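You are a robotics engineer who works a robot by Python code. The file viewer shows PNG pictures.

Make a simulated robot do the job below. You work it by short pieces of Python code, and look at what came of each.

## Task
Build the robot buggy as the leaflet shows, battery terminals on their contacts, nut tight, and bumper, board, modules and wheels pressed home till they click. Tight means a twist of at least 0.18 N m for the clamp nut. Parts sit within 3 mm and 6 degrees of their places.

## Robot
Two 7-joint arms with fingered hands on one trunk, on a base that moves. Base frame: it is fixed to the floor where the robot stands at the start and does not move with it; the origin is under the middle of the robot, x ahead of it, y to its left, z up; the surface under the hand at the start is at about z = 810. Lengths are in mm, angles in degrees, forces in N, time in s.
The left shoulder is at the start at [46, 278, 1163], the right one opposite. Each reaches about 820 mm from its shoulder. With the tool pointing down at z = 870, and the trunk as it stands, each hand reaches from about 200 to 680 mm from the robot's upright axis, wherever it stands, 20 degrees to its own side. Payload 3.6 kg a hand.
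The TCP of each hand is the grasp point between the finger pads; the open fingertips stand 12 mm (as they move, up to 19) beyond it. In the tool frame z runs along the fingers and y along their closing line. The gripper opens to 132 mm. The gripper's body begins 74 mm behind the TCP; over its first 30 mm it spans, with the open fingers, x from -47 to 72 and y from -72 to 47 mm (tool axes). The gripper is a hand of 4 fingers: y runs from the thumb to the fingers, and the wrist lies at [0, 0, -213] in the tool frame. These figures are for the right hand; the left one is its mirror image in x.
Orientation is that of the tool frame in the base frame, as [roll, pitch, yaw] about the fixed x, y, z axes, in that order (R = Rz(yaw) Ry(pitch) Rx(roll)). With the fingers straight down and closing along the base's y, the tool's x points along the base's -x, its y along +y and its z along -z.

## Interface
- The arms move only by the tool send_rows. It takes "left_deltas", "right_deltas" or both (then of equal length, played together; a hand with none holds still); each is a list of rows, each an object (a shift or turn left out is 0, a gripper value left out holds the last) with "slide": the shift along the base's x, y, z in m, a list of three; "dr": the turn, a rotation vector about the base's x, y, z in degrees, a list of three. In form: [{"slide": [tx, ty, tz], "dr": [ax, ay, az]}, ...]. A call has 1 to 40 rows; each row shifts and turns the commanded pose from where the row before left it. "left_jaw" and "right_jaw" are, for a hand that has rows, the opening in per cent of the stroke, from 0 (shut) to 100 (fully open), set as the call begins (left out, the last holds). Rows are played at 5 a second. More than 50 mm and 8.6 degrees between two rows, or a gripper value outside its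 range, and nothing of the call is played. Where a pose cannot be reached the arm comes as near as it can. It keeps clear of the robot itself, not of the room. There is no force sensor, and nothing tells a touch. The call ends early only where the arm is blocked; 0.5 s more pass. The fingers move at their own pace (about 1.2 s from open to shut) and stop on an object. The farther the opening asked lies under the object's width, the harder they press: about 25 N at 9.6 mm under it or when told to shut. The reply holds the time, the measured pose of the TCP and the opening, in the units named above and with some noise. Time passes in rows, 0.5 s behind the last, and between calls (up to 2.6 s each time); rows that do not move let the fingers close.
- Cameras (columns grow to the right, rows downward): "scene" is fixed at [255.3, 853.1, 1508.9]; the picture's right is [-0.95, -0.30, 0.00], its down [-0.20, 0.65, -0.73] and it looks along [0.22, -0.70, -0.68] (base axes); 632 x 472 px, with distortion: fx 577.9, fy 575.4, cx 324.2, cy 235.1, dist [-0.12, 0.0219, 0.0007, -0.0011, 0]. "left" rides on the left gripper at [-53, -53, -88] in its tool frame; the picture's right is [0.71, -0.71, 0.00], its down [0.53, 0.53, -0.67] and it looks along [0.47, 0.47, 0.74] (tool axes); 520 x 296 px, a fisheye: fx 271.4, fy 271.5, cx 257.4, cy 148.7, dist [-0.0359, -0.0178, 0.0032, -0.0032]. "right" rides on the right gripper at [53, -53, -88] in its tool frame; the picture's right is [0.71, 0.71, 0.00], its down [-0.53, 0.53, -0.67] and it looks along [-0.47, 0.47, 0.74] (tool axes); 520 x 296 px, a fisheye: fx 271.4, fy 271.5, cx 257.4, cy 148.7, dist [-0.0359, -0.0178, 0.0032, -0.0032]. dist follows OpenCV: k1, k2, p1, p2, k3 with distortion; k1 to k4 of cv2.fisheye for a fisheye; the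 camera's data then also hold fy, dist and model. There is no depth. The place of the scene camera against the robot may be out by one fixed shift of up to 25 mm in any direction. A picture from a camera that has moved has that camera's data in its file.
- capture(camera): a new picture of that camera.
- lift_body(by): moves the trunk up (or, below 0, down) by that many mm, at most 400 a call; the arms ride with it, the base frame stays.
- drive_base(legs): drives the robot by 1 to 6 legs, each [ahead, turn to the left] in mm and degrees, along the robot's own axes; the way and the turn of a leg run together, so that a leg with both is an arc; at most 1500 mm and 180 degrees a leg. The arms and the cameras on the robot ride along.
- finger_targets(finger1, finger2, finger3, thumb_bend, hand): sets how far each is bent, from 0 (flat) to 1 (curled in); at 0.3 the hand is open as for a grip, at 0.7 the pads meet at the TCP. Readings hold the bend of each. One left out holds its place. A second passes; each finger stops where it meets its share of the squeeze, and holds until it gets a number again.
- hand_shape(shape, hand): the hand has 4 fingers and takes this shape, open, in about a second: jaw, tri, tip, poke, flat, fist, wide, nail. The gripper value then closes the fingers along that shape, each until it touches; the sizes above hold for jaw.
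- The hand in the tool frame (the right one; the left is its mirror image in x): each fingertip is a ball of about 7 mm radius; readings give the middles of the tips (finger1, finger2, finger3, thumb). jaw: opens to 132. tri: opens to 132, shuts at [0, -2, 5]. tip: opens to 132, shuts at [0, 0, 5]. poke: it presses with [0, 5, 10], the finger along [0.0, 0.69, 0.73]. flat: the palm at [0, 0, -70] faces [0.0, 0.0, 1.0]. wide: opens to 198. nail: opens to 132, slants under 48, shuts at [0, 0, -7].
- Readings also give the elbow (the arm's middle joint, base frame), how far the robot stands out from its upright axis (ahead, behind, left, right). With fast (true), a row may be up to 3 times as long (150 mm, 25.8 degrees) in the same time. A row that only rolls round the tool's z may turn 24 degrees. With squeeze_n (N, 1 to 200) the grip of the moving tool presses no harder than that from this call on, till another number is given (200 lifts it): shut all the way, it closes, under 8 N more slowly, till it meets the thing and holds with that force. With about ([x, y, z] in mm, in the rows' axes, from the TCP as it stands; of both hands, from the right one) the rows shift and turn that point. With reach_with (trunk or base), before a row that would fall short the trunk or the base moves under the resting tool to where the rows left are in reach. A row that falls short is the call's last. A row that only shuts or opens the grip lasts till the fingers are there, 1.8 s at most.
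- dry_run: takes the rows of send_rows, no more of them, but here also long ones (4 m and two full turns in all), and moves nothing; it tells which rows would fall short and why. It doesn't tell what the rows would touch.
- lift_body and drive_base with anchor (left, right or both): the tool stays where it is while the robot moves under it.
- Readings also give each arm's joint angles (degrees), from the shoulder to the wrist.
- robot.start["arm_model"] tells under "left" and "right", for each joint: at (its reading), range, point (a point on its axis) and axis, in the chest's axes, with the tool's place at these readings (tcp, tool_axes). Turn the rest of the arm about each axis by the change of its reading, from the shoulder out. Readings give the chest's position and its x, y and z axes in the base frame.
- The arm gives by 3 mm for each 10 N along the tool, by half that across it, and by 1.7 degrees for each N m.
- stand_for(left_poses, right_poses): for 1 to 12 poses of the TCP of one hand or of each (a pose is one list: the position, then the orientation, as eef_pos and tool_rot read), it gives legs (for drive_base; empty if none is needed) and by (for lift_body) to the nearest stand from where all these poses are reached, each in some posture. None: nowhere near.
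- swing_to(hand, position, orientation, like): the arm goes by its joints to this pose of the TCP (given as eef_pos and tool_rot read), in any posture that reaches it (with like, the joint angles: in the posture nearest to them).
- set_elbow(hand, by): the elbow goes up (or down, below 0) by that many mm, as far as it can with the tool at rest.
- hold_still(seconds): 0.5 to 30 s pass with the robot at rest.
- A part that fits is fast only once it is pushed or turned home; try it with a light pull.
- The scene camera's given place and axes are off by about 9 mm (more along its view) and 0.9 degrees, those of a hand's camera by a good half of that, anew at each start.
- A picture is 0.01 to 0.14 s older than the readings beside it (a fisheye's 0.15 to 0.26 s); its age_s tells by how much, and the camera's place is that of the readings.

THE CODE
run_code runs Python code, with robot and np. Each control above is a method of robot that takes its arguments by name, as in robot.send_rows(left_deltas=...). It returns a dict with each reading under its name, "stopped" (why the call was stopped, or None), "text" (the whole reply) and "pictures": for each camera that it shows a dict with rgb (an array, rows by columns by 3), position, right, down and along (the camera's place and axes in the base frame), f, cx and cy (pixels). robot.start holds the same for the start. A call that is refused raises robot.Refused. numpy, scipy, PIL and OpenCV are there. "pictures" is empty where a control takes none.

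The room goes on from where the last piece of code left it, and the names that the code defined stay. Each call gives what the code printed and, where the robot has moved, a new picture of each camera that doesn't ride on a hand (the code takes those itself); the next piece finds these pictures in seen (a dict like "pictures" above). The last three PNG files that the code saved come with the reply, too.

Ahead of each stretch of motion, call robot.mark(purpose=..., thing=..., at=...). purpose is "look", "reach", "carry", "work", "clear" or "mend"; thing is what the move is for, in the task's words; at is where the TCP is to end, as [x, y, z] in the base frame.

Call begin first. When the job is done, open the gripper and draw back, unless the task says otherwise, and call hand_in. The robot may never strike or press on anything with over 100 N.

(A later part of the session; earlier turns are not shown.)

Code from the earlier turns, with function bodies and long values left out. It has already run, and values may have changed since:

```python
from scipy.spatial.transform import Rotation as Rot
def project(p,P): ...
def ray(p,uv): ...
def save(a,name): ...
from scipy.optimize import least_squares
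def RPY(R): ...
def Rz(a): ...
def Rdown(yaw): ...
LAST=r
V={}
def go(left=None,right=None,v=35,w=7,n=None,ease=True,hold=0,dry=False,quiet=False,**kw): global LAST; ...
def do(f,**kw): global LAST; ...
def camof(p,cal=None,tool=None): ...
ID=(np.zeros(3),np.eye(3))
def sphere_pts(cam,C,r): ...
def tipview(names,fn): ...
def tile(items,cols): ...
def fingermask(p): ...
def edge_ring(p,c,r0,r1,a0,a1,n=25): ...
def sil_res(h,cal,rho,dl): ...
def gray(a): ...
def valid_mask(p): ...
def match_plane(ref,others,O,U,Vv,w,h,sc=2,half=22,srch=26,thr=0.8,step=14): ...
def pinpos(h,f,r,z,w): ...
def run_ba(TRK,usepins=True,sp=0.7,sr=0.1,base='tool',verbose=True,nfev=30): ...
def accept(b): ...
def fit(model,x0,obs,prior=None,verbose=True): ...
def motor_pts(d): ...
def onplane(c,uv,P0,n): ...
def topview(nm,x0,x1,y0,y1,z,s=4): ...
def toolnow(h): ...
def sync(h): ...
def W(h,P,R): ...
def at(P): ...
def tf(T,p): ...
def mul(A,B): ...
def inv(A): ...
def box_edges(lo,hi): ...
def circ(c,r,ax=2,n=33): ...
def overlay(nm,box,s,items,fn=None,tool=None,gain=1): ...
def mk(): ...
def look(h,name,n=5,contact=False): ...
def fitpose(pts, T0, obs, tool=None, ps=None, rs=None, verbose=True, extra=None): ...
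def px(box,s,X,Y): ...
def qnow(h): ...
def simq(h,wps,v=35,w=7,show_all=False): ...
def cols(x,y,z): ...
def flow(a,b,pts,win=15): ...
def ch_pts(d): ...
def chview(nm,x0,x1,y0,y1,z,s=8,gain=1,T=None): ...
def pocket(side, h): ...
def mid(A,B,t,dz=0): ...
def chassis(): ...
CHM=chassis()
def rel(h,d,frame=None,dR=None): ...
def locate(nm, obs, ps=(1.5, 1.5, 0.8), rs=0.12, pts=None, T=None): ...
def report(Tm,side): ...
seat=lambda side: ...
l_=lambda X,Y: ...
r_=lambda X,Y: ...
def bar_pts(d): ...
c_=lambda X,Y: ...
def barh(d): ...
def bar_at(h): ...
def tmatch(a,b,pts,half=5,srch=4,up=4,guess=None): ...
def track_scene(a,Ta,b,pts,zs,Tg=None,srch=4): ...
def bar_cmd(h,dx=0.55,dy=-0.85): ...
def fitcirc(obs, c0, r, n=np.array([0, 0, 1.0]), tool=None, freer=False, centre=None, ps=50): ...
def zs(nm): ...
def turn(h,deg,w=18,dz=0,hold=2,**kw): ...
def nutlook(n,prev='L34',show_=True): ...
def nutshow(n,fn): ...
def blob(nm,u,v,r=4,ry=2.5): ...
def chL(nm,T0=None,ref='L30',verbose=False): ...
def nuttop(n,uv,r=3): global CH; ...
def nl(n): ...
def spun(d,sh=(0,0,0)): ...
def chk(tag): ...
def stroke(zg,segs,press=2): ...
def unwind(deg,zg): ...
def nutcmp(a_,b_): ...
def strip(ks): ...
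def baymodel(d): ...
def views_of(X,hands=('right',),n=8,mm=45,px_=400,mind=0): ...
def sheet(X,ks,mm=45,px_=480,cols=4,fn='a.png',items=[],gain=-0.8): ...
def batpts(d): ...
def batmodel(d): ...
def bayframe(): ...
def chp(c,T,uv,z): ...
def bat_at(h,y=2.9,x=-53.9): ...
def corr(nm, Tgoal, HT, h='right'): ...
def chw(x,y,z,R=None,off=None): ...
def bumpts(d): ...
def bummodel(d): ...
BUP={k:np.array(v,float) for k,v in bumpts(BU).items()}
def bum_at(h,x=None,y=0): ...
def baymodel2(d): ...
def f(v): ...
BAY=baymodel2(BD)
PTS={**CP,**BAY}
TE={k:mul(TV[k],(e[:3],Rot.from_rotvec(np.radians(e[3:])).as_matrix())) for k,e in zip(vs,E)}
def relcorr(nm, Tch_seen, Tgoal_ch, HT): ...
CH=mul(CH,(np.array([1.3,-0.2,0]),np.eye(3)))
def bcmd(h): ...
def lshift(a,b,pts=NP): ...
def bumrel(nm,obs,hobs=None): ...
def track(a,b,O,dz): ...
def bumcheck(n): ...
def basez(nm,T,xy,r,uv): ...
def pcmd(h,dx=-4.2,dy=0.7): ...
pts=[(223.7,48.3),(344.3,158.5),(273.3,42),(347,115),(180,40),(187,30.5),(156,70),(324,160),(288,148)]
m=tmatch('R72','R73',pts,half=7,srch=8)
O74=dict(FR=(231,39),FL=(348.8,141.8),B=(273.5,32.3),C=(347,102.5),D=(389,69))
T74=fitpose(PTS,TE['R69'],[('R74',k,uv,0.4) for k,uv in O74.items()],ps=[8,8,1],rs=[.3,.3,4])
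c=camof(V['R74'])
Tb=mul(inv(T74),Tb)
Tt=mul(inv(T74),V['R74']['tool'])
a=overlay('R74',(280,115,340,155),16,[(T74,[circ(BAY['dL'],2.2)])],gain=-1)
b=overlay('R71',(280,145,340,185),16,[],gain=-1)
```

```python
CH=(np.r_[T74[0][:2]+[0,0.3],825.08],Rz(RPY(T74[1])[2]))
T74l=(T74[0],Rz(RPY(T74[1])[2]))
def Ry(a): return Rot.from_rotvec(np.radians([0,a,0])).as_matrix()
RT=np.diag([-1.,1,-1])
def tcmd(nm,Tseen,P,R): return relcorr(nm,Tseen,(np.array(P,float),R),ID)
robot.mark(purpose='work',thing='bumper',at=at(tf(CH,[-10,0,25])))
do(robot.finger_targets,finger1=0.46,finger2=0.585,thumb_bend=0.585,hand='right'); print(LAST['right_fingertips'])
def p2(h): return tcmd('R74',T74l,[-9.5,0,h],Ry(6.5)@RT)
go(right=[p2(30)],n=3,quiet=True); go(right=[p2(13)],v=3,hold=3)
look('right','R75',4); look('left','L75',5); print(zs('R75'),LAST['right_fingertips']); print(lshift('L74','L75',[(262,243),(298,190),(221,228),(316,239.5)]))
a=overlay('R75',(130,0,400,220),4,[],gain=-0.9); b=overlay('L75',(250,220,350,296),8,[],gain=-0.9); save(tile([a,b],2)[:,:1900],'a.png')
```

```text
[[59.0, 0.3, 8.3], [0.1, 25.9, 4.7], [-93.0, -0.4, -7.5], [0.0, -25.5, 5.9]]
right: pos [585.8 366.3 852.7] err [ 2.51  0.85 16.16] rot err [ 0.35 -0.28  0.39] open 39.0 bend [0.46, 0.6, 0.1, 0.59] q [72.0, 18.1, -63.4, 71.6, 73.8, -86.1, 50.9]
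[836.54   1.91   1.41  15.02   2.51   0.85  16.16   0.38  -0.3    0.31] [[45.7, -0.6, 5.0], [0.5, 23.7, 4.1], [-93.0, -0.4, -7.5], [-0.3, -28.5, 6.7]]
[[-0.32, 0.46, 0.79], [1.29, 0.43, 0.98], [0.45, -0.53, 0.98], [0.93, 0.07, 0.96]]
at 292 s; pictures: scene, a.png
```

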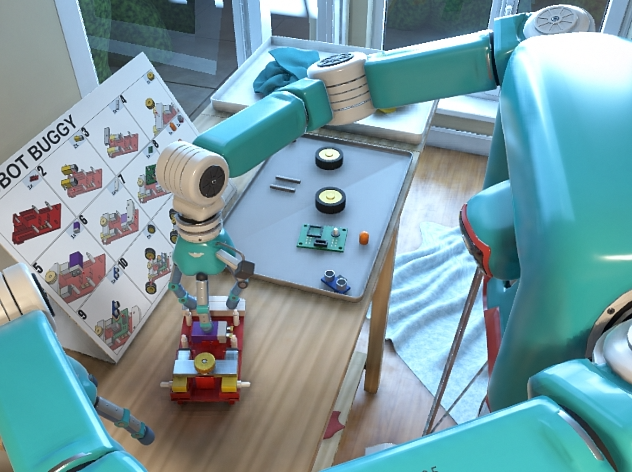

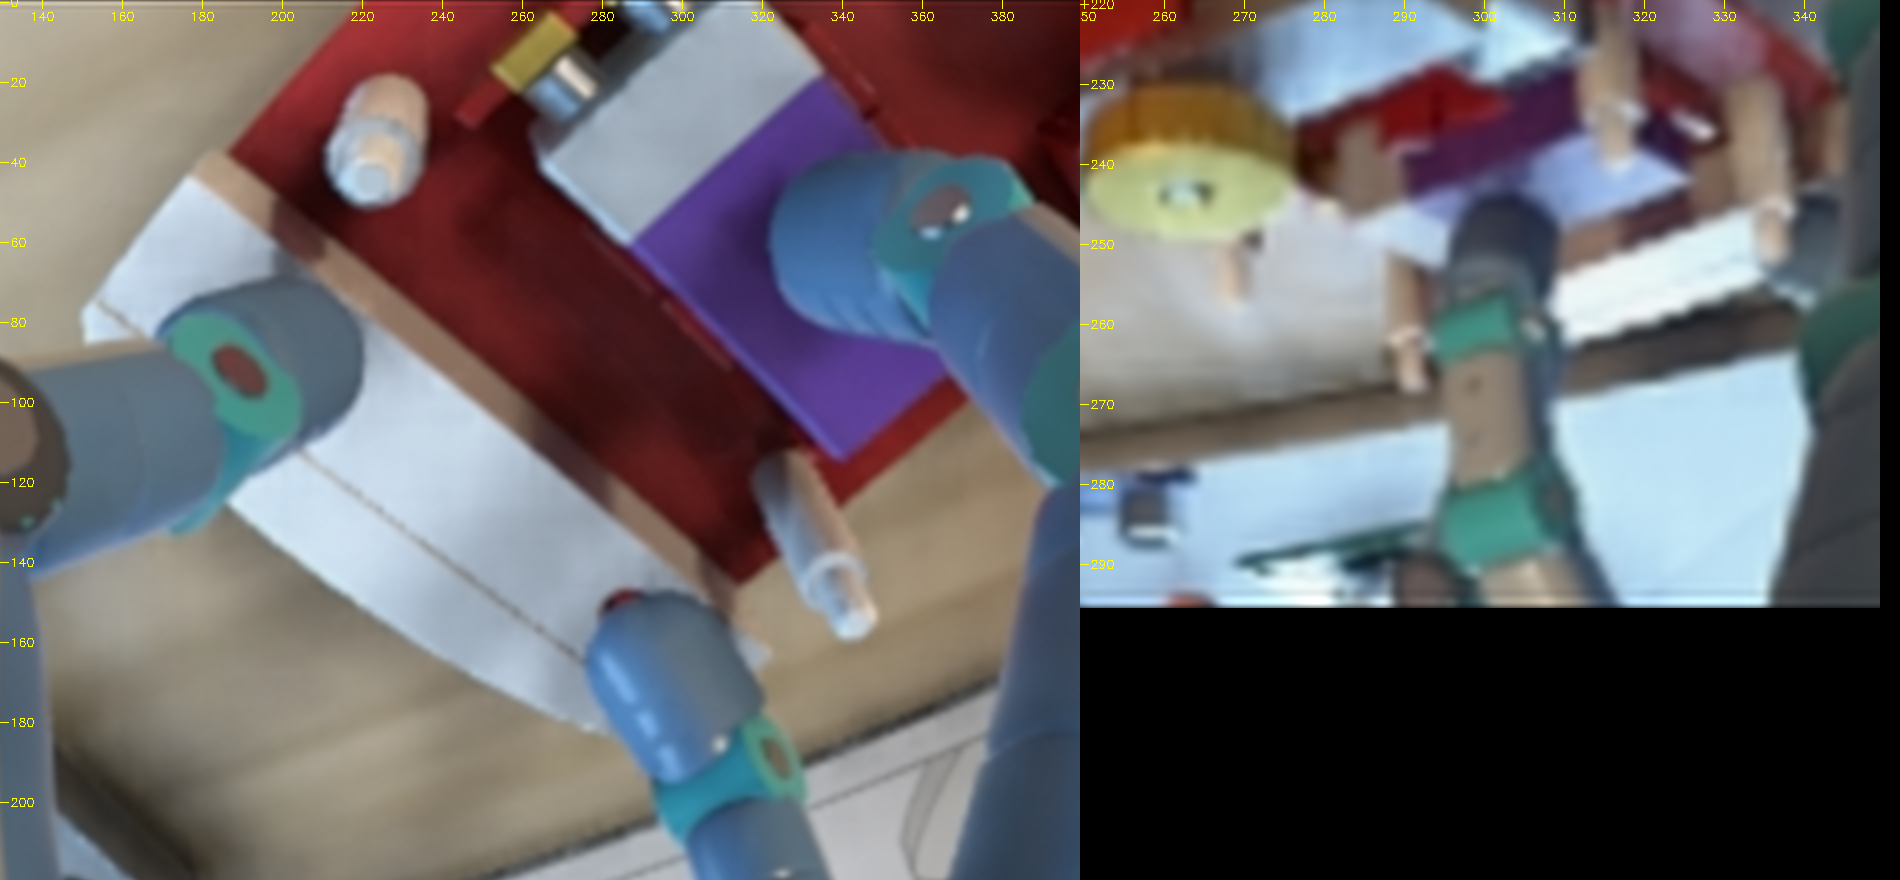

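```python
def bumh(nm,O,B,T0=None,rs=(.6,2,3)):
    T=fitpose(PTS,T74 if T0 is None else T0,[(nm,k,uv,0.4) for k,uv in O.items()],ps=[8,8,25],rs=list(rs),verbose=False)
    c=camof(V[nm]); out={}
    for k,uv in B.items():
        xy=BUP[k][:2]+[-8.7,0.05]; C=tf(inv(T),c['position']); d=T[1].T@ray(c,uv)[0]; t=((xy-C[:2])@d[:2])/(d[:2]@d[:2]); out[k]=(C+t*d).round(1).tolist()
    print(nm,RPY(T[1]),out); return T
bumh('R74',O74,dict(rr=(189,34.3),rl=(330.5,146.5),hl=(295.5,136)),rs=(.3,.3,3))
def p2(h,t=6.5): return tcmd('R74',T74l,[-9.5,0,h],Ry(t)@RT)
go(right=[p2(8.5,9.5)],n=4,hold=3)
look('right','R76',4); look('left','L76',5); print(zs('R76'),LAST['right_fingertips']); print(lshift('L74','L76',[(262,243),(298,190),(221,228),(316,239.5)]))
a=overlay('R75',(150,20,370,180),4.3,[],gain=-0.9); b=overlay('R76',(150,20,370,180),4.3,[],gain=-0.9); save(tile([a,b],2)[:,:1900],'a.png')
```

```text
R74 [ -0.21  -0.49 -68.36] {'rr': [-16.7, -45.6, 14.8], 'rl': [-17.2, 45.8, 14.5], 'hl': [-8.9, 26.2, 14.5]}
right: pos [586.  366.6 851.1] err [ 2.71  1.15 19.06] rot err [ 0.58 -0.32  0.16] open 38.4 bend [0.46, 0.58, 0.1, 0.56] q [70.4, 19.3, -62.1, 72.7, 74.5, -84.3, 50.0]
[832.04   0.24   1.5   17.62   2.71   1.15  19.06   0.6   -0.37   0.15] [[45.7, -0.6, 5.0], [-0.2, 26.9, 5.1], [-93.0, -0.4, -7.5], [0.7, -26.5, 3.0]]
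[[1.29, -1.16, 0.63], [1.44, -2.62, 0.98], [1.18, 0.09, 0.99], [1.98, -1.75, 0.96]]
at 293 s; pictures: scene, a.png
```

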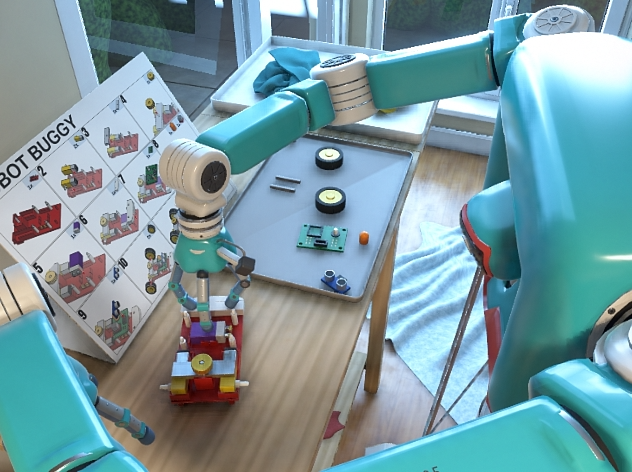

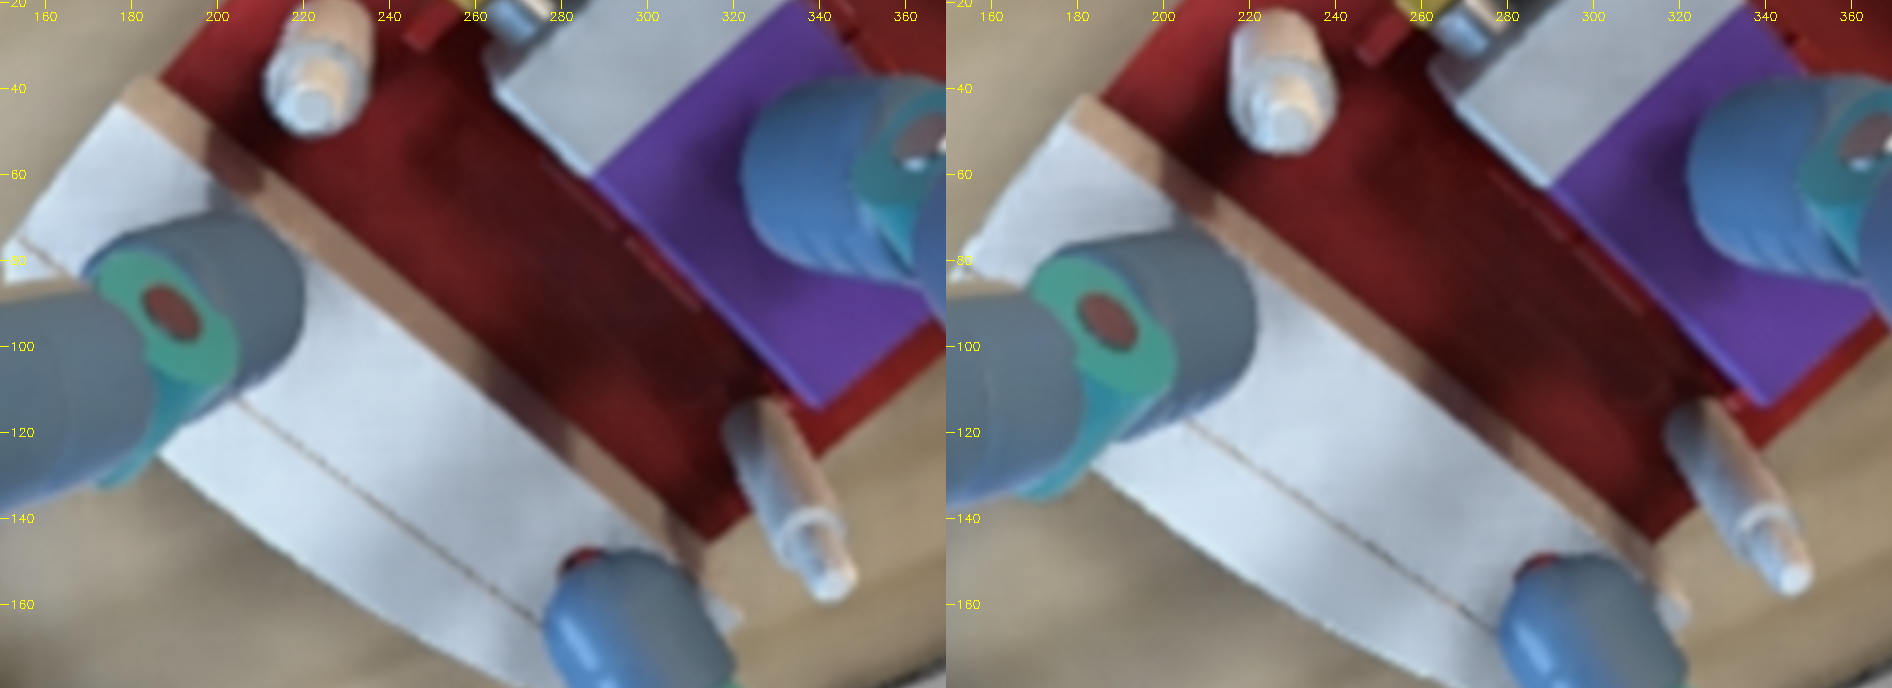

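```python
go(right=[p2(24,7)],v=3,quiet=True)
go(right=[tcmd('R74',T74l,[-5,0,35],RT)],v=4,w=2.5,hold=3)
look('right','R77',5); look('left','L77',5); print(zs('R77'),LAST['right_fingertips']); print(lshift('L74','L77',[(262,243),(298,190),(221,228),(316,239.5)]))
pts=list(O74.values())+[(189,34.3),(330.5,146.5),(295.5,136),(165,66)]
m=tmatch('R74','R77',pts,half=7,srch=9); print(np.c_[m[:,:2]-np.array(pts),m[:,2]].round(2))
overlay('R77',(130,0,400,220),6,[],'a.png',gain=-0.9);
```

```text
right: pos [586.  361.7 861.4] err [1.05 0.43 2.86] rot err [0.01 0.05 0.24] open 38.4 bend [0.46, 0.58, 0.1, 0.58] q [75.0, 16.5, -65.5, 71.0, 72.3, -90.9, 53.5]
[858.54   1.53   2.38   0.97   1.05   0.43   2.86   0.1   -0.01   0.14] [[45.7, -0.6, 5.0], [0.1, 25.9, 5.0], [-93.0, -0.4, -7.5], [-0.7, -27.7, 5.2]]
[[1.72, 0.11, 0.77], [2.44, -0.08, 0.97], [2.01, 0.31, 0.98], [1.75, 0.04, 0.98]]
[[ 4.01  0.59  0.99]
 [-2.25  3.29  0.95]
 [ 3.32  2.15  0.99]
 [-1.01  3.46  0.98]
 [-1.31  1.11  0.78]
 [ 2.28 -1.64  0.99]
 [-2.47  2.27  0.98]
 [-1.9   2.16  0.98]
 [ 1.08 -1.76  0.98]]
at 297 s; pictures: scene, a.png
```

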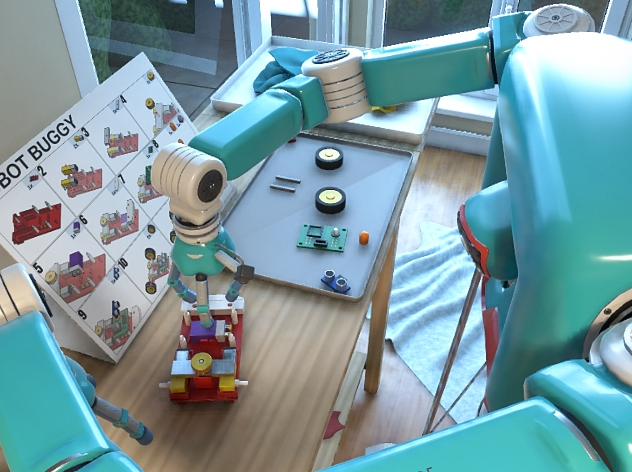

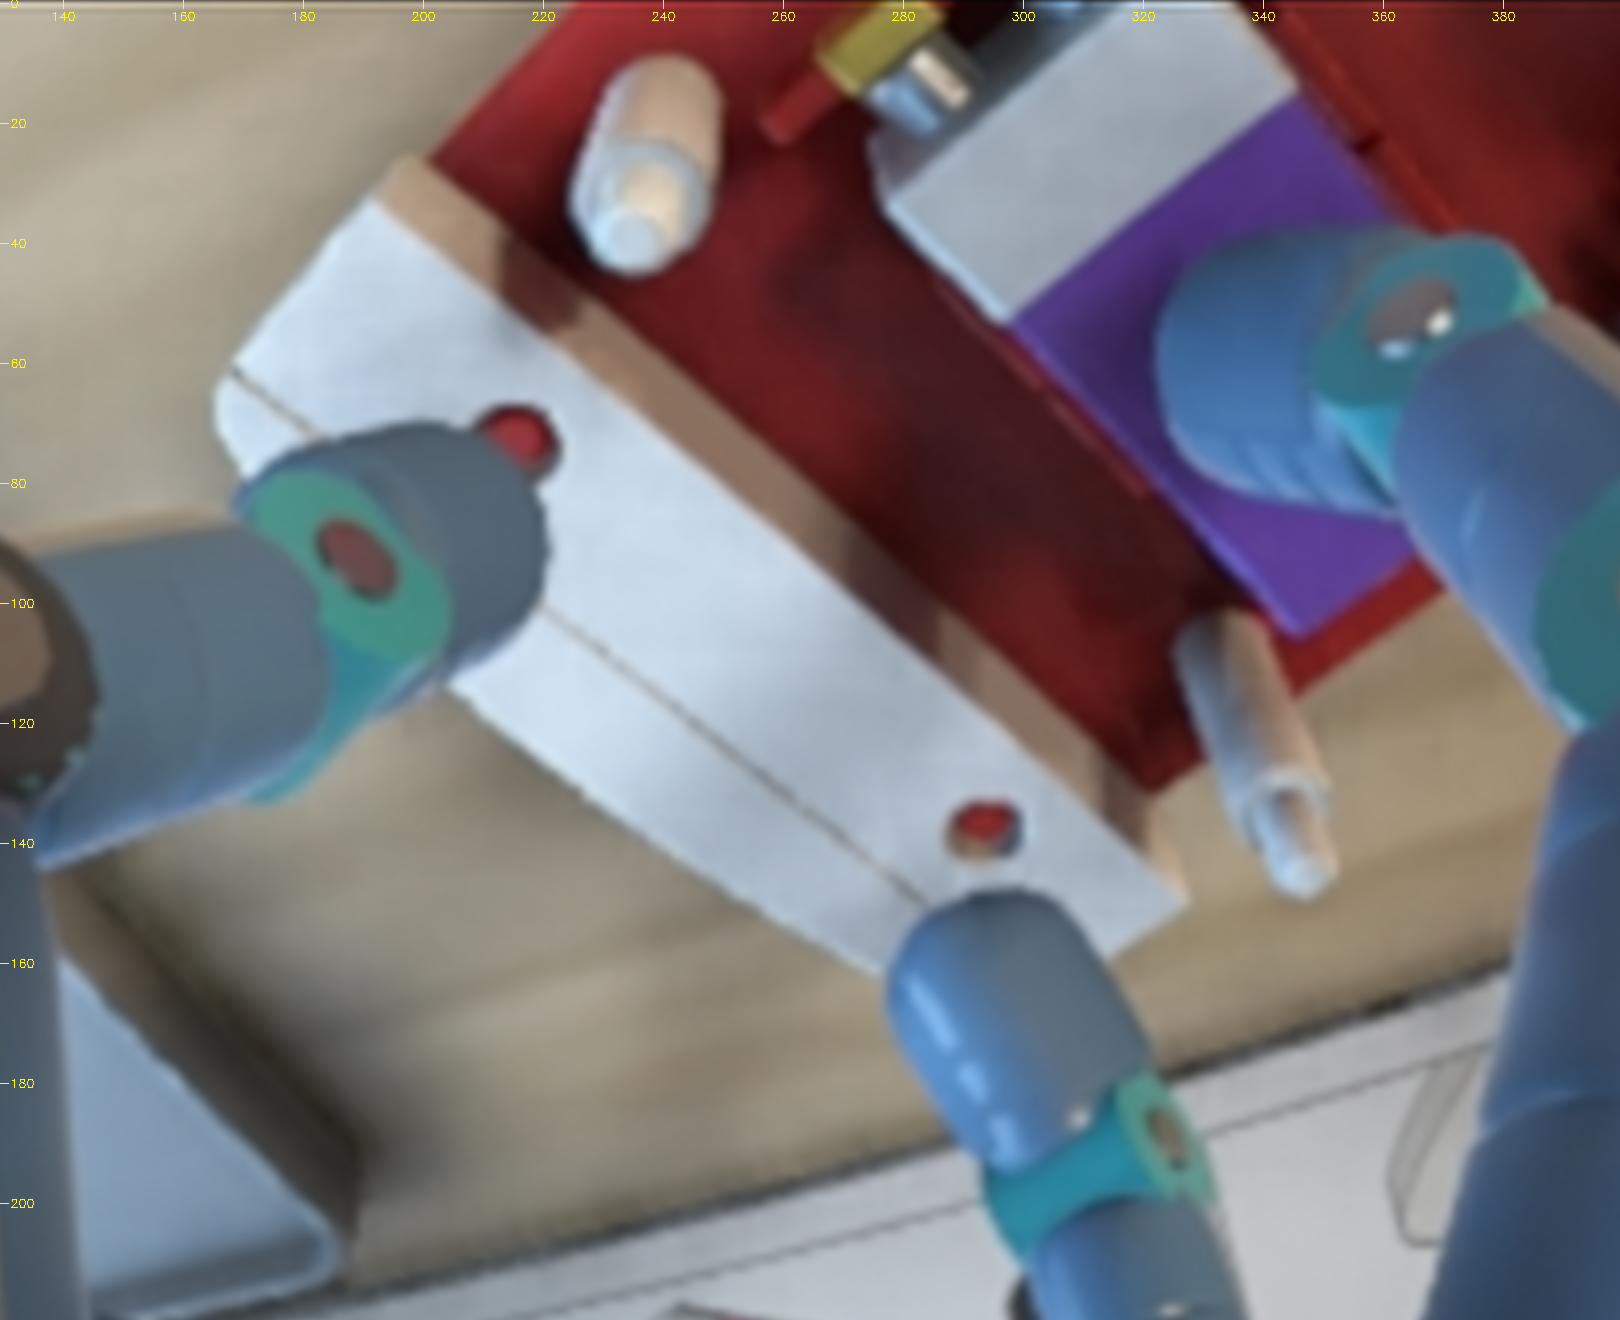

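```python
O77={k:tuple(q[:2]) for k,q in zip(O74,m)}; O77.pop('D')
T77=bumh('R77',O77,dict(rr=tuple(m[5,:2]),rl=tuple(m[6,:2]),hl=tuple(m[7,:2])),rs=(.3,.3,3))
T77l=(T77[0],Rz(RPY(T77[1])[2])); print(T77l[0])
def p3(h,x=-3): return tcmd('R77',T77l,[x,0,h],RT)
go(right=[p3(41)],n=2,quiet=True)
go(right=[p3(41,-2.5)],n=5,right_jaw=81,squeeze_n=14,quiet=True); print(LAST['right_fingertips'])
go(right=[p3(14.2,-2.5)],v=9,quiet=True)
go(right=[rel('right',[0,0,0])],n=1,hold=1,right_jaw=0,quiet=True); print(LAST['right_fingertips'])
look('right','R78',3); look('left','L78',4)
go(right=[rel('right',[0,0,5])],v=2.5,hold=2)
look('right','R79',3); look('left','L79',4); print(zs('R78'),zs('R79'),LAST['right_fingertips'])
print(lshift('L78','L79',[(264,243),(300,190),(223,228),(318,239.5),(336,247)]))
a=overlay('R78',(150,10,390,200),4,[],gain=-0.9); b=overlay('R79',(150,10,390,200),4,[],gain=-0.9); save(tile([a,b],2)[:,:1920],'a.png')
```

```text
R77 [ -0.23  -0.48 -68.62] {'rr': [-16.7, -45.9, 14.4], 'rl': [-17.4, 45.8, 14.3], 'hl': [-8.9, 26.2, 14.7]}
[588.78 356.8  824.24]
[[93.5, 0.4, -6.5], [0.4, 59.8, 5.3], [-96.1, -0.4, -8.5], [0.3, -60.4, 6.3]]
[[81.5, -0.2, 1.3], [-0.1, 49.2, 5.4], [-83.4, 0.2, 0.3], [-0.2, -50.2, 5.1]]
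right: pos [588.1 358.5 844.7] err [1.07 0.86 1.5 ] rot err [ 0.1  -0.01  0.26] open 84.9 bend [0.19, 0.45, 0.26, 0.44] q [74.1, 16.4, -67.2, 69.8, 72.2, -88.6, 52.8]
[838.2    1.56   2.38   0.08   0.97   0.56   1.4    0.15  -0.26   0.2 ] [843.2    0.39   3.31  -0.1    1.07   0.86   1.5    0.05  -0.15   0.18] [[81.8, -0.2, 2.1], [-0.1, 49.2, 5.4], [-77.6, -0.1, 2.9], [-0.2, -50.2, 5.1]]
[[-1.5, -0.0, 0.87], [-1.01, -0.79, 0.98], [-1.02, -0.27, 0.99], [-0.32, 1.35, 0.96], [-0.04, 2.15, 0.96]]
at 304 s; pictures: scene, a.png
```

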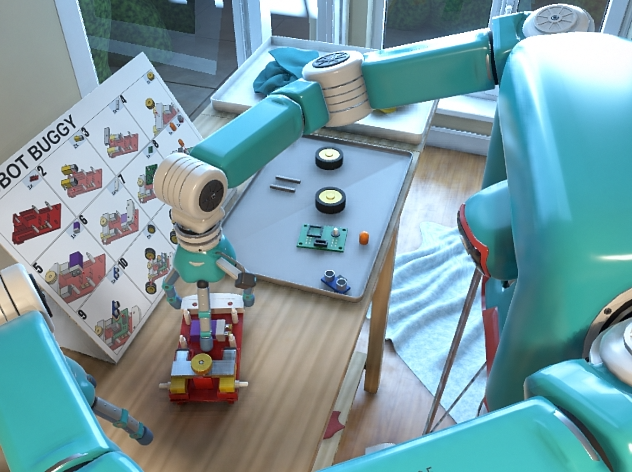

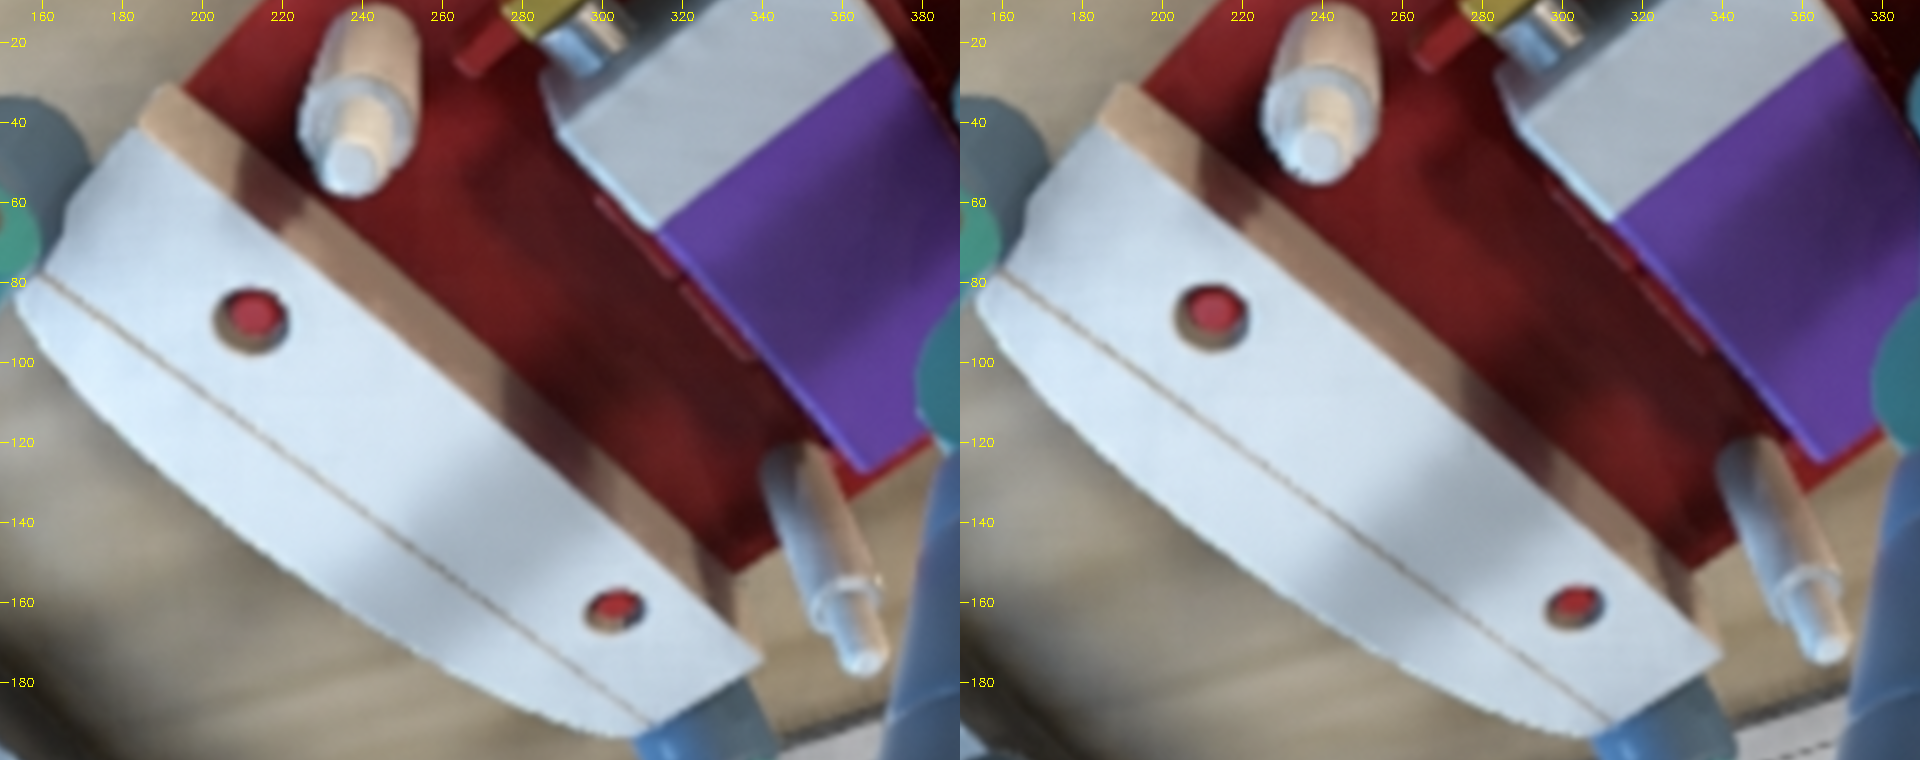

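```python
L=views_of([487,150,818],hands=('right','left')); print([(k,round(d)) for d,k,_ in L][:30])
sheet([487,150,818],[k for _,k,_ in L[:12]],mm=58)
```

```text
[('R68', 194), ('R67', 200), ('R13', 237), ('R14', 242), ('R12', 243), ('R61', 246), ('R60', 252), ('R11', 271), ('R22', 285), ('R21', 289), ('R20', 290), ('R19', 301), ('R18', 327), ('R29', 332), ('R28', 334), ('R34', 387), ('R33', 388), ('R32', 388), ('R31', 389), ('R59', 390), ('R38', 392), ('R58', 392), ('R30', 394), ('R57', 407), ('R49', 408), ('R56', 408), ('R53', 409), ('R45', 409), ('R47', 409), ('R39', 429)]
at 304 s; pictures: a.png
```

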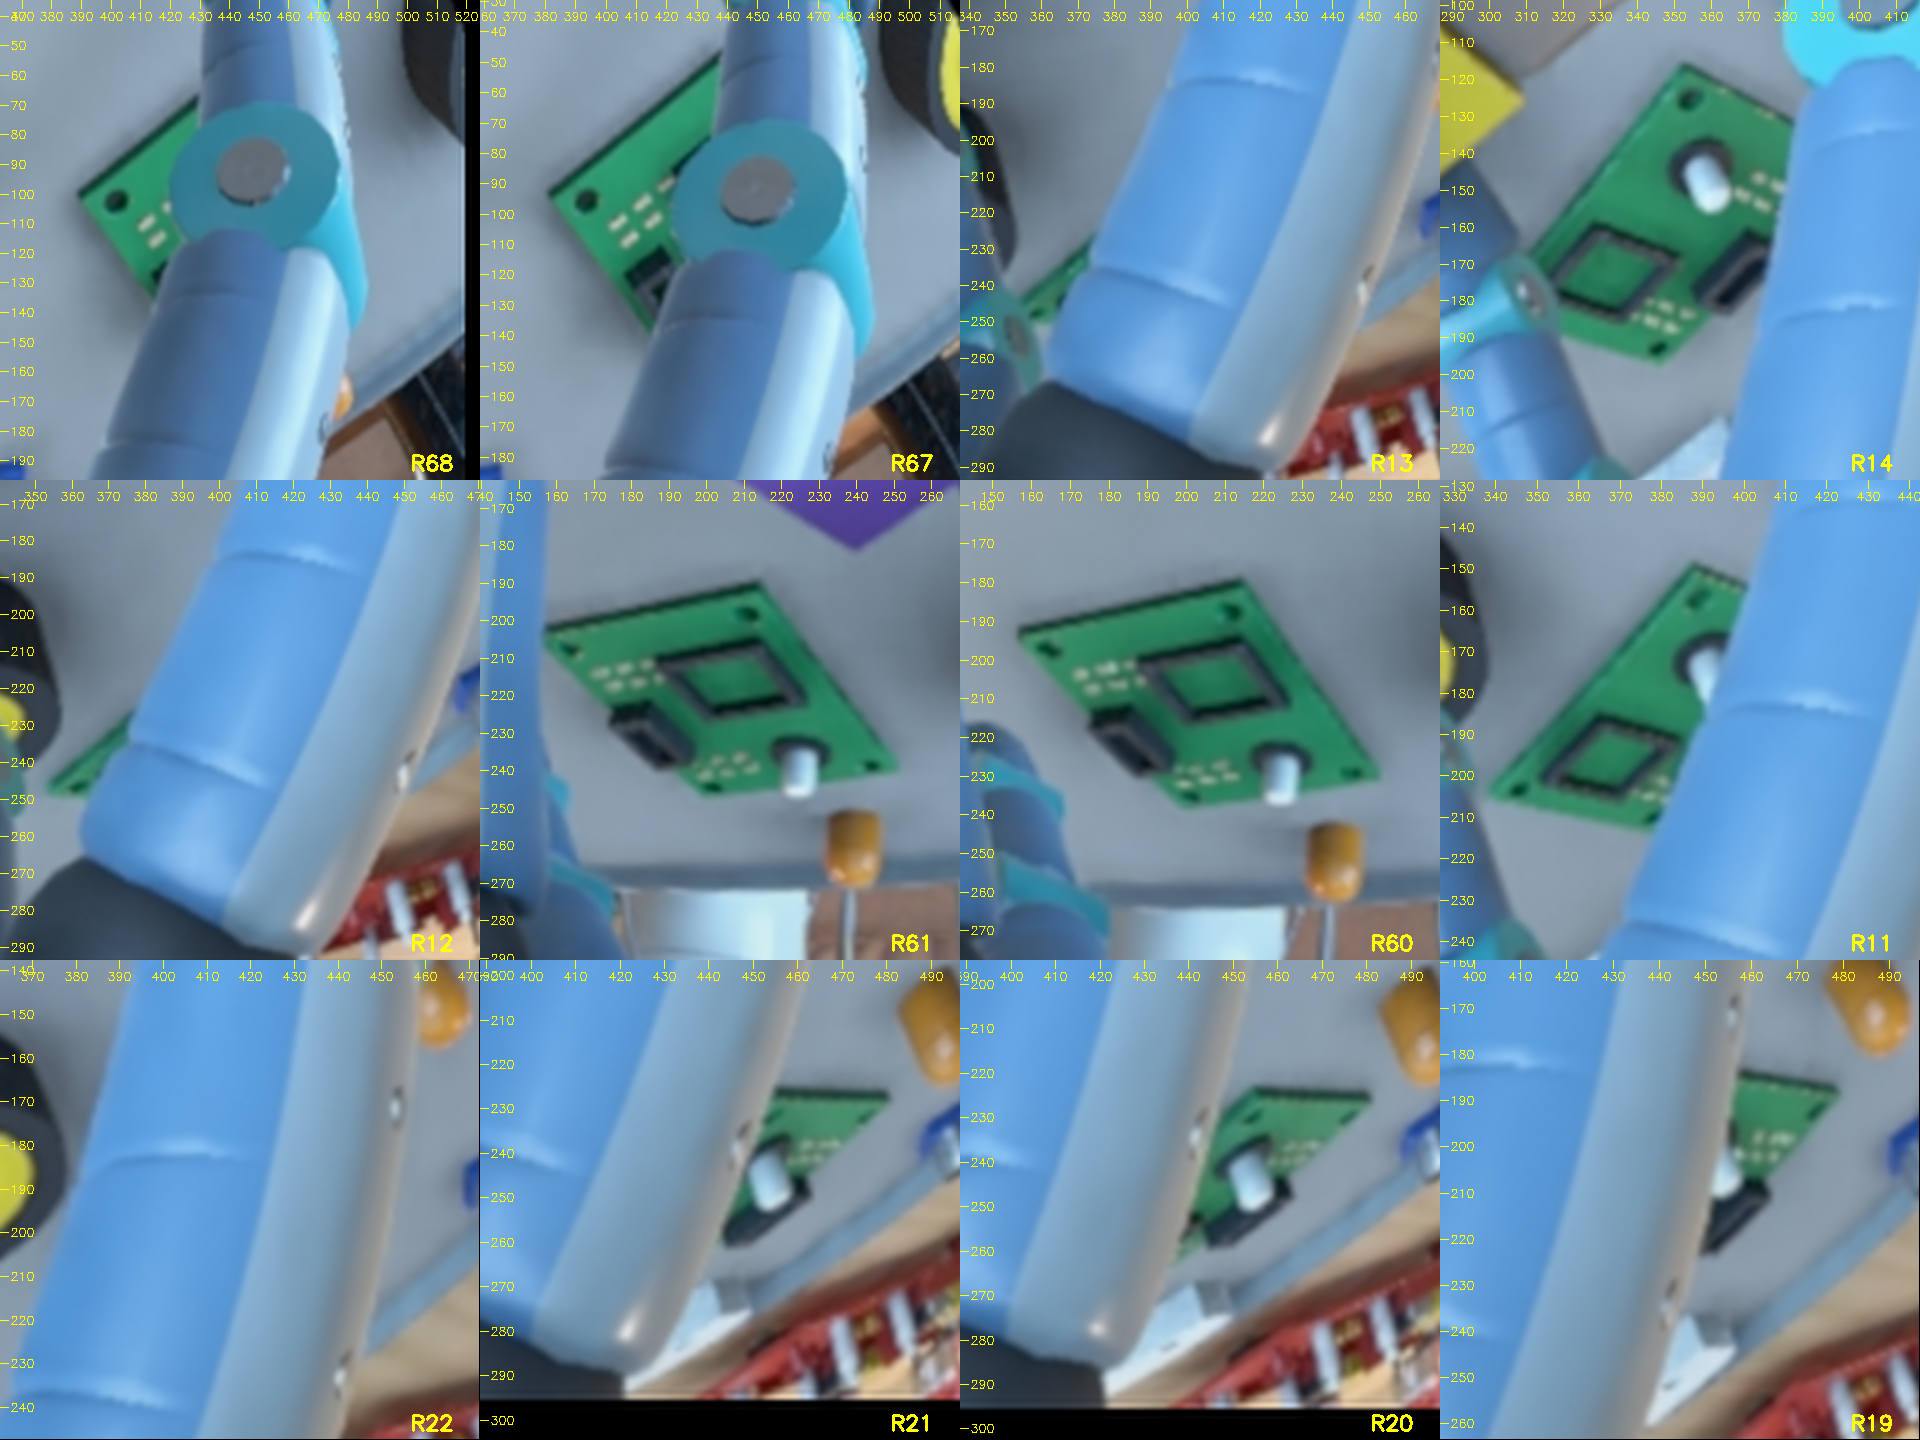

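```python
a=overlay('R61',(150,182,260,275),9,[],gain=-0.6); b=overlay('R14',(305,110,385,203),9,[],gain=-0.6); save(tile([a,b],2)[:,:1750],'a.png')
a=overlay('R67',(378,60,438,145),9,[],gain=-0.5); b=overlay('R20',(430,195,500,275),9,[],gain=-0.5); c=overlay('S66',(290,215,375,300),9,[],gain=-0.7); save(np.hstack([a[:720],b,c[:720]]),'b.png')
```

```text
at 304 s; pictures: a.png, b.png
```

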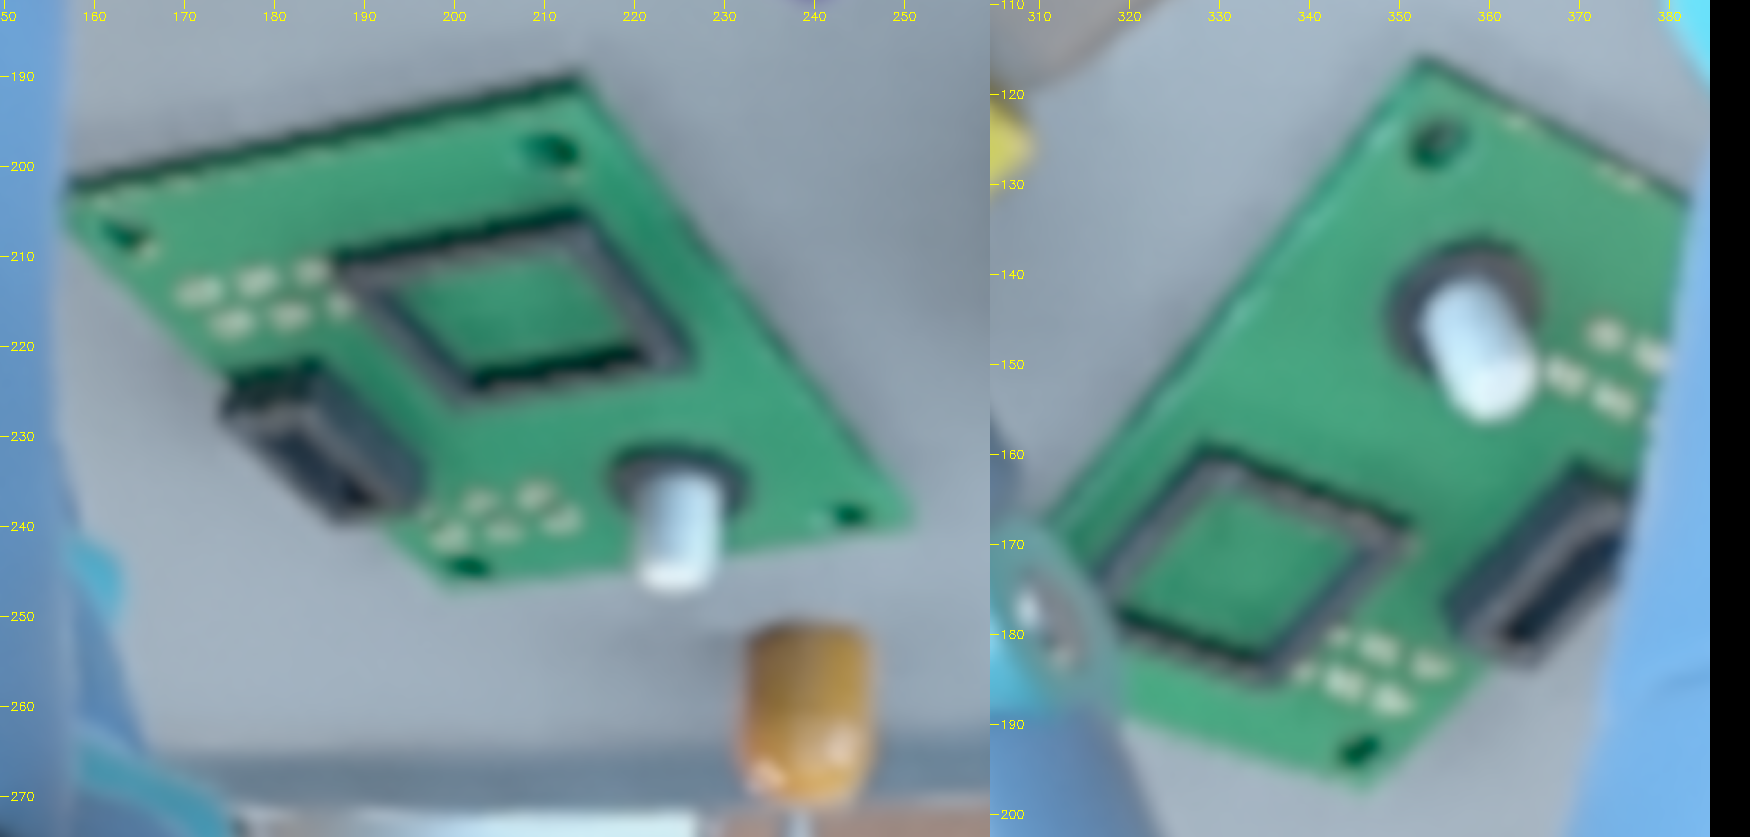

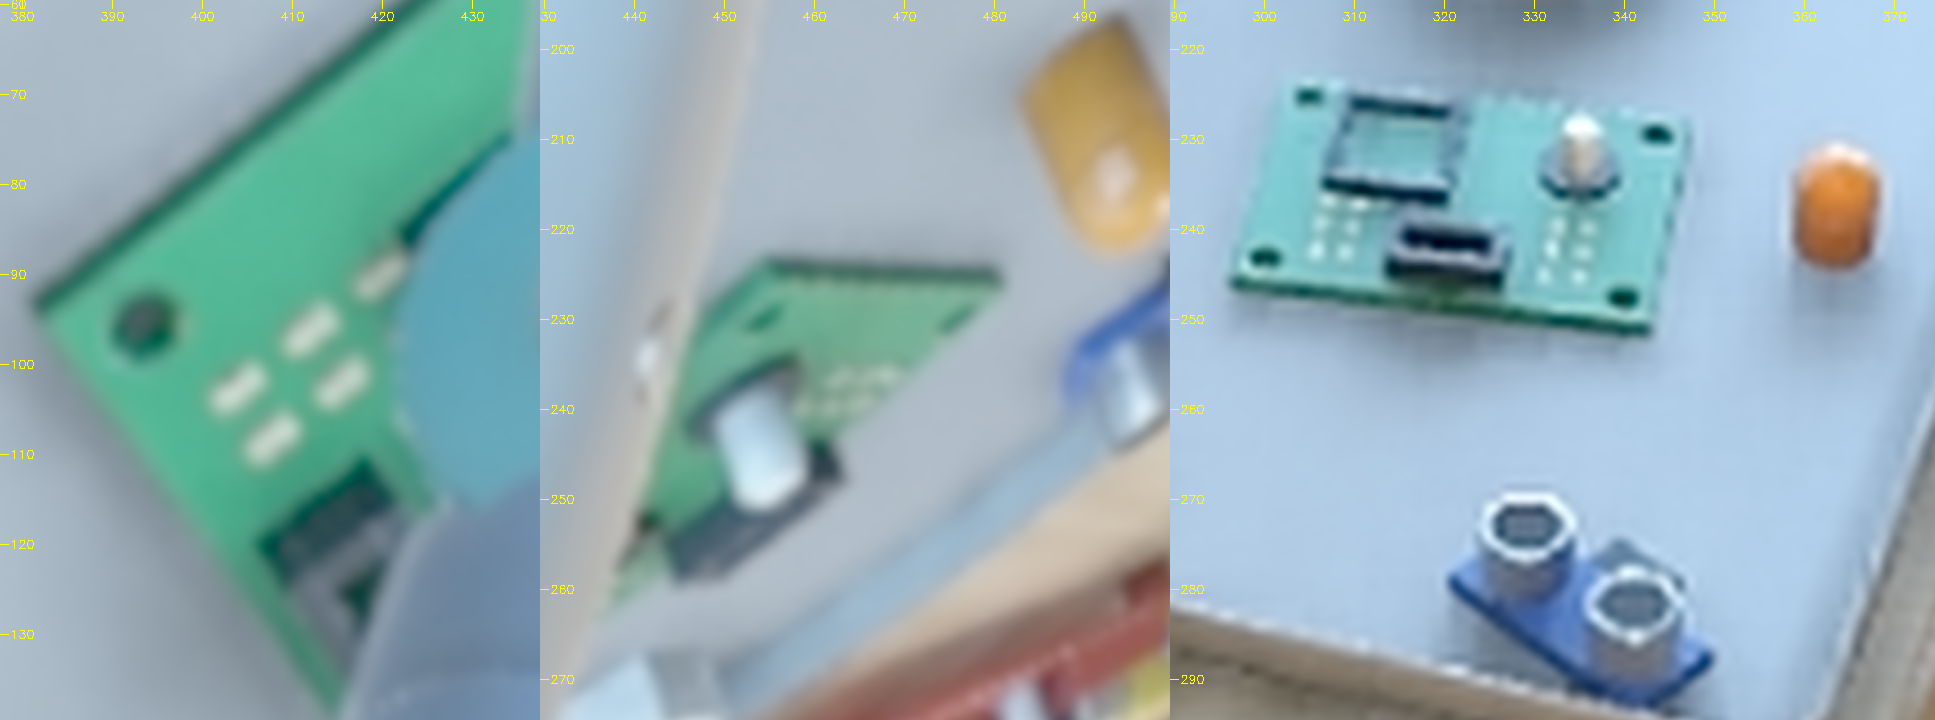

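```python
def brdpts(d):
    p={}
    for k,sx,sy in(('FL',1,1),('FR',1,-1),('RL',-1,1),('RR',-1,-1)):
        p['h'+k]=[sx*d['hx'],sy*d['hy'],0]; p['c'+k]=[sx*d['a'],sy*d['b'],0]; p['b'+k]=[sx*d['a'],sy*d['b'],-d['t']]
        p['s'+k]=[d['sx']+sx*d['sa'],d['sy']+sy*d['sb'],d['sh']]; p['u'+k]=[d['sx']+sx*d['sa'],d['sy']+sy*d['sb'],0]
        p['q'+k]=[d['qx']+sx*d['qa'],d['qy']+sy*d['qb'],d['qh']]
    p['post']=[d['px'],d['py'],d['ph']]
    return {k:np.array(v,float) for k,v in p.items()}
def brdmodel(d):
    T=(np.array([d['x'],d['y'],d['z']]),Rz(d['yaw'])); return {k:tf(T,v) for k,v in brdpts(d).items()}
OBB={'R61':dict(hFR=(163.8,207.8),hRR=(211.3,198.3),hRL=(244,239),hFL=(201.8,244.7),cFR=(156,204.5),cRR=(214.7,192),cRL=(251.7,240.3),cFL=(198.8,247.3),bRR=(214.3,189),bFR=(156.7,201.3),sFR=(174,228),sRR=(183.7,226),sFL=(186.5,240.3),uRR=(185.3,221),uFR=(175,223.5),qFR=(186.5,212.3),qRR=(214.7,206.7),qRL=(227,222.5),qFL=(200,227),post=(224.5,245.3)),
'R14':dict(hRL=(353.8,125.3),hFR=(345.7,193),cRL=(352.5,118),cFR=(346,197.7),qRL=(328.5,161.3),qFL=(352.5,170),qFR=(336,186),sFR=(364.5,184.3),sRR=(358,182.3),post=(360.3,152.3)),
'R67':dict(hFR=(393.7,95.7),cFR=(381.3,95),sFR=(409,123.7),sRR=(420.5,114.7),uFR=(405.5,119.7),uRR=(417.8,110.3)),
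'R20':dict(hRL=(454.3,229.7),hFL=(475.7,230),cFL=(481.3,226),cRL=(455.3,225.3),post=(455,249)),
'S66':dict(hRR=(305,225.3),hRL=(343.5,229.5),hFR=(300.2,243.2),hFL=(339.8,247.7),cFR=(296.3,245.2),cFL=(342.8,250.3),post=(335.3,228.8),sFR=(313.5,242.3),sFL=(326.3,243.7))}
def ba(model,x0,OBS,sig=0.5,prior=None,pv=(1,1,.7,.15,.15,.15),verbose=True):
    names=list(x0); vs=list(OBS); cams={k:camof(V[k]) for k in vs}
    def f(v):
        d=dict(zip(names,v)); P=model(d); r=[]
        for i,k in enumerate(vs):
            e=v[len(names)+6*i:len(names)+6*i+6]; c=dict(cams[k]); Rm=Rot.from_rotvec(np.radians(e[3:])).as_matrix(); c['position']=c['position']+e[:3]
            for a_ in('right','down','along'): c[a_]=Rm@c[a_]
            r+=[(project(c,P[q])-np.array(uv[:2]))/(uv[2] if len(uv)>2 else sig) for q,uv in OBS[k].items()]; r.append(e/np.array(pv))
        if prior: r.append([(d[k]-m)/s_ for k,(m,s_) in prior.items()])
        return np.concatenate(r)
    s=least_squares(f,np.r_[[x0[k] for k in names],np.zeros(6*len(vs))],loss='soft_l1',f_scale=1.5)
    sd=np.sqrt(np.diag(np.linalg.pinv(s.jac.T@s.jac))); d=dict(zip(names,s.x))
    if verbose:
        print(' '.join(f'{k}={d[k]:.2f}±{e:.2f}' for k,e in zip(names,sd))); i=0
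        for j,k in enumerate(vs):
            n=len(OBS[k]); rr=s.fun[i:i+2*n].reshape(-1,2)*sig; i+=2*n+6; print(k,s.x[len(names)+6*j:len(names)+6*j+6],{q:x.round(1).tolist() for q,x in zip(OBS[k],rr) if abs(x).max()>0.8})
    return d
BR=ba(brdmodel,dict(x=487,y=150,z=817,yaw=105,hx=22.8,hy=33.8,a=28,b=39,t=3,sx=22,sy=0,sa=4.5,sb=11,sh=7,qx=-10,qy=-15,qa=12,qb=12,qh=3,px=-10,py=20,ph=15),OBB)
BRP=brdpts(BR); TBR=(np.array([BR['x'],BR['y'],BR['z']]),Rz(BR['yaw']))
def brdlines(d):
    P=brdpts(d)
    return box_edges([-d['a'],-d['b'],-d['t']],[d['a'],d['b'],0])+box_edges(P['uRR'],P['sFL'])+box_edges(np.r_[P['qRR'][:2],0],P['qFL'])+[circ(P['h'+k],3) for k in('FL','FR','RL','RR')]+[circ(P['post'],4.2),circ(np.r_[P['post'][:2],2],7)]
BRM=brdlines(BR)
```

```text
x=487.78±0.65 y=148.53±0.70 z=817.31±0.68 yaw=99.70±0.19 hx=23.25±0.20 hy=33.91±0.21 a=28.84±0.24 b=39.59±0.24 t=3.65±0.44 sx=20.80±0.26 sy=0.13±0.39 sa=5.32±0.18 sb=11.04±0.34 sh=6.33±0.32 qx=-9.62±0.29 qy=-14.96±0.31 qa=13.30±0.21 qb=11.74±0.24 qh=3.45±0.32 px=-9.96±0.41 py=20.65±0.37 ph=11.83±0.41
R61 [ 0.1   0.08  0.69  0.03 -0.01  0.06] {'cFR': [-1.2, 0.2], 'cFL': [1.0, 0.2], 'bFR': [-0.9, 0.0], 'uFR': [0.3, -1.2]}
R14 [-0.05  0.14 -0.19 -0.03  0.03 -0.01] {'sRR': [-1.4, -1.1]}
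R67 [-0.17 -0.27  0.   -0.01 -0.01 -0.02] {'cFR': [1.4, 0.0], 'sFR': [-0.1, 0.9], 'uRR': [-1.0, -0.4]}
R20 [ 0.2  -0.05 -0.37 -0.07  0.02 -0.03] {}
S66 [-0.08  0.09 -0.04  0.03  0.03 -0.02] {}
at 304 s; pictures: none, as the robot has not moved
```

```python
robot.mark(purpose='clear',thing='bumper',at=[580,330,890])
go(right=[rel('right',[0,0,-5])],v=2.5,quiet=True)
go(right=[rel('right',[0,0,0])],n=3,right_jaw=81,quiet=True)
go(right=[rel('right',[0,0,42])],v=14,quiet=True)
robot.mark(purpose='reach',thing='board',at=[483,169,829])
Pb=tf(TBR,[BR['sx'],2,0]); yb=BR['yaw']-90
go(right=[W('right',[545,280,890],Rdown(-35)),W('right',[Pb[0],Pb[1],862],Rdown(yb))],v=30,w=8,hold=4,right_jaw=15,squeeze_n=200)
look('right','R80',5); look('left','L80',6); look('scene','S80',6); print(LAST['right_fingertips'])
overlay('R80',(0,0,520,296),3,[(TBR,BRM)],'a.png',gain=-0.7);
```

```text
right: pos [482.  169.1 862.1] err [0.3 1.6 0.1] rot err [ 0.02 -0.1  -0.1 ] open 18.2 bend [0.06, 0.64, 0.06, 0.65] q [63.0, 54.4, -68.8, 123.4, 75.3, -87.5, -9.9]
[[95.5, 0.7, -8.9], [-0.7, 16.4, 5.3], [-95.2, -0.4, -7.4], [0.0, -15.6, 6.1]]
at 311 s; pictures: scene, a.png
```

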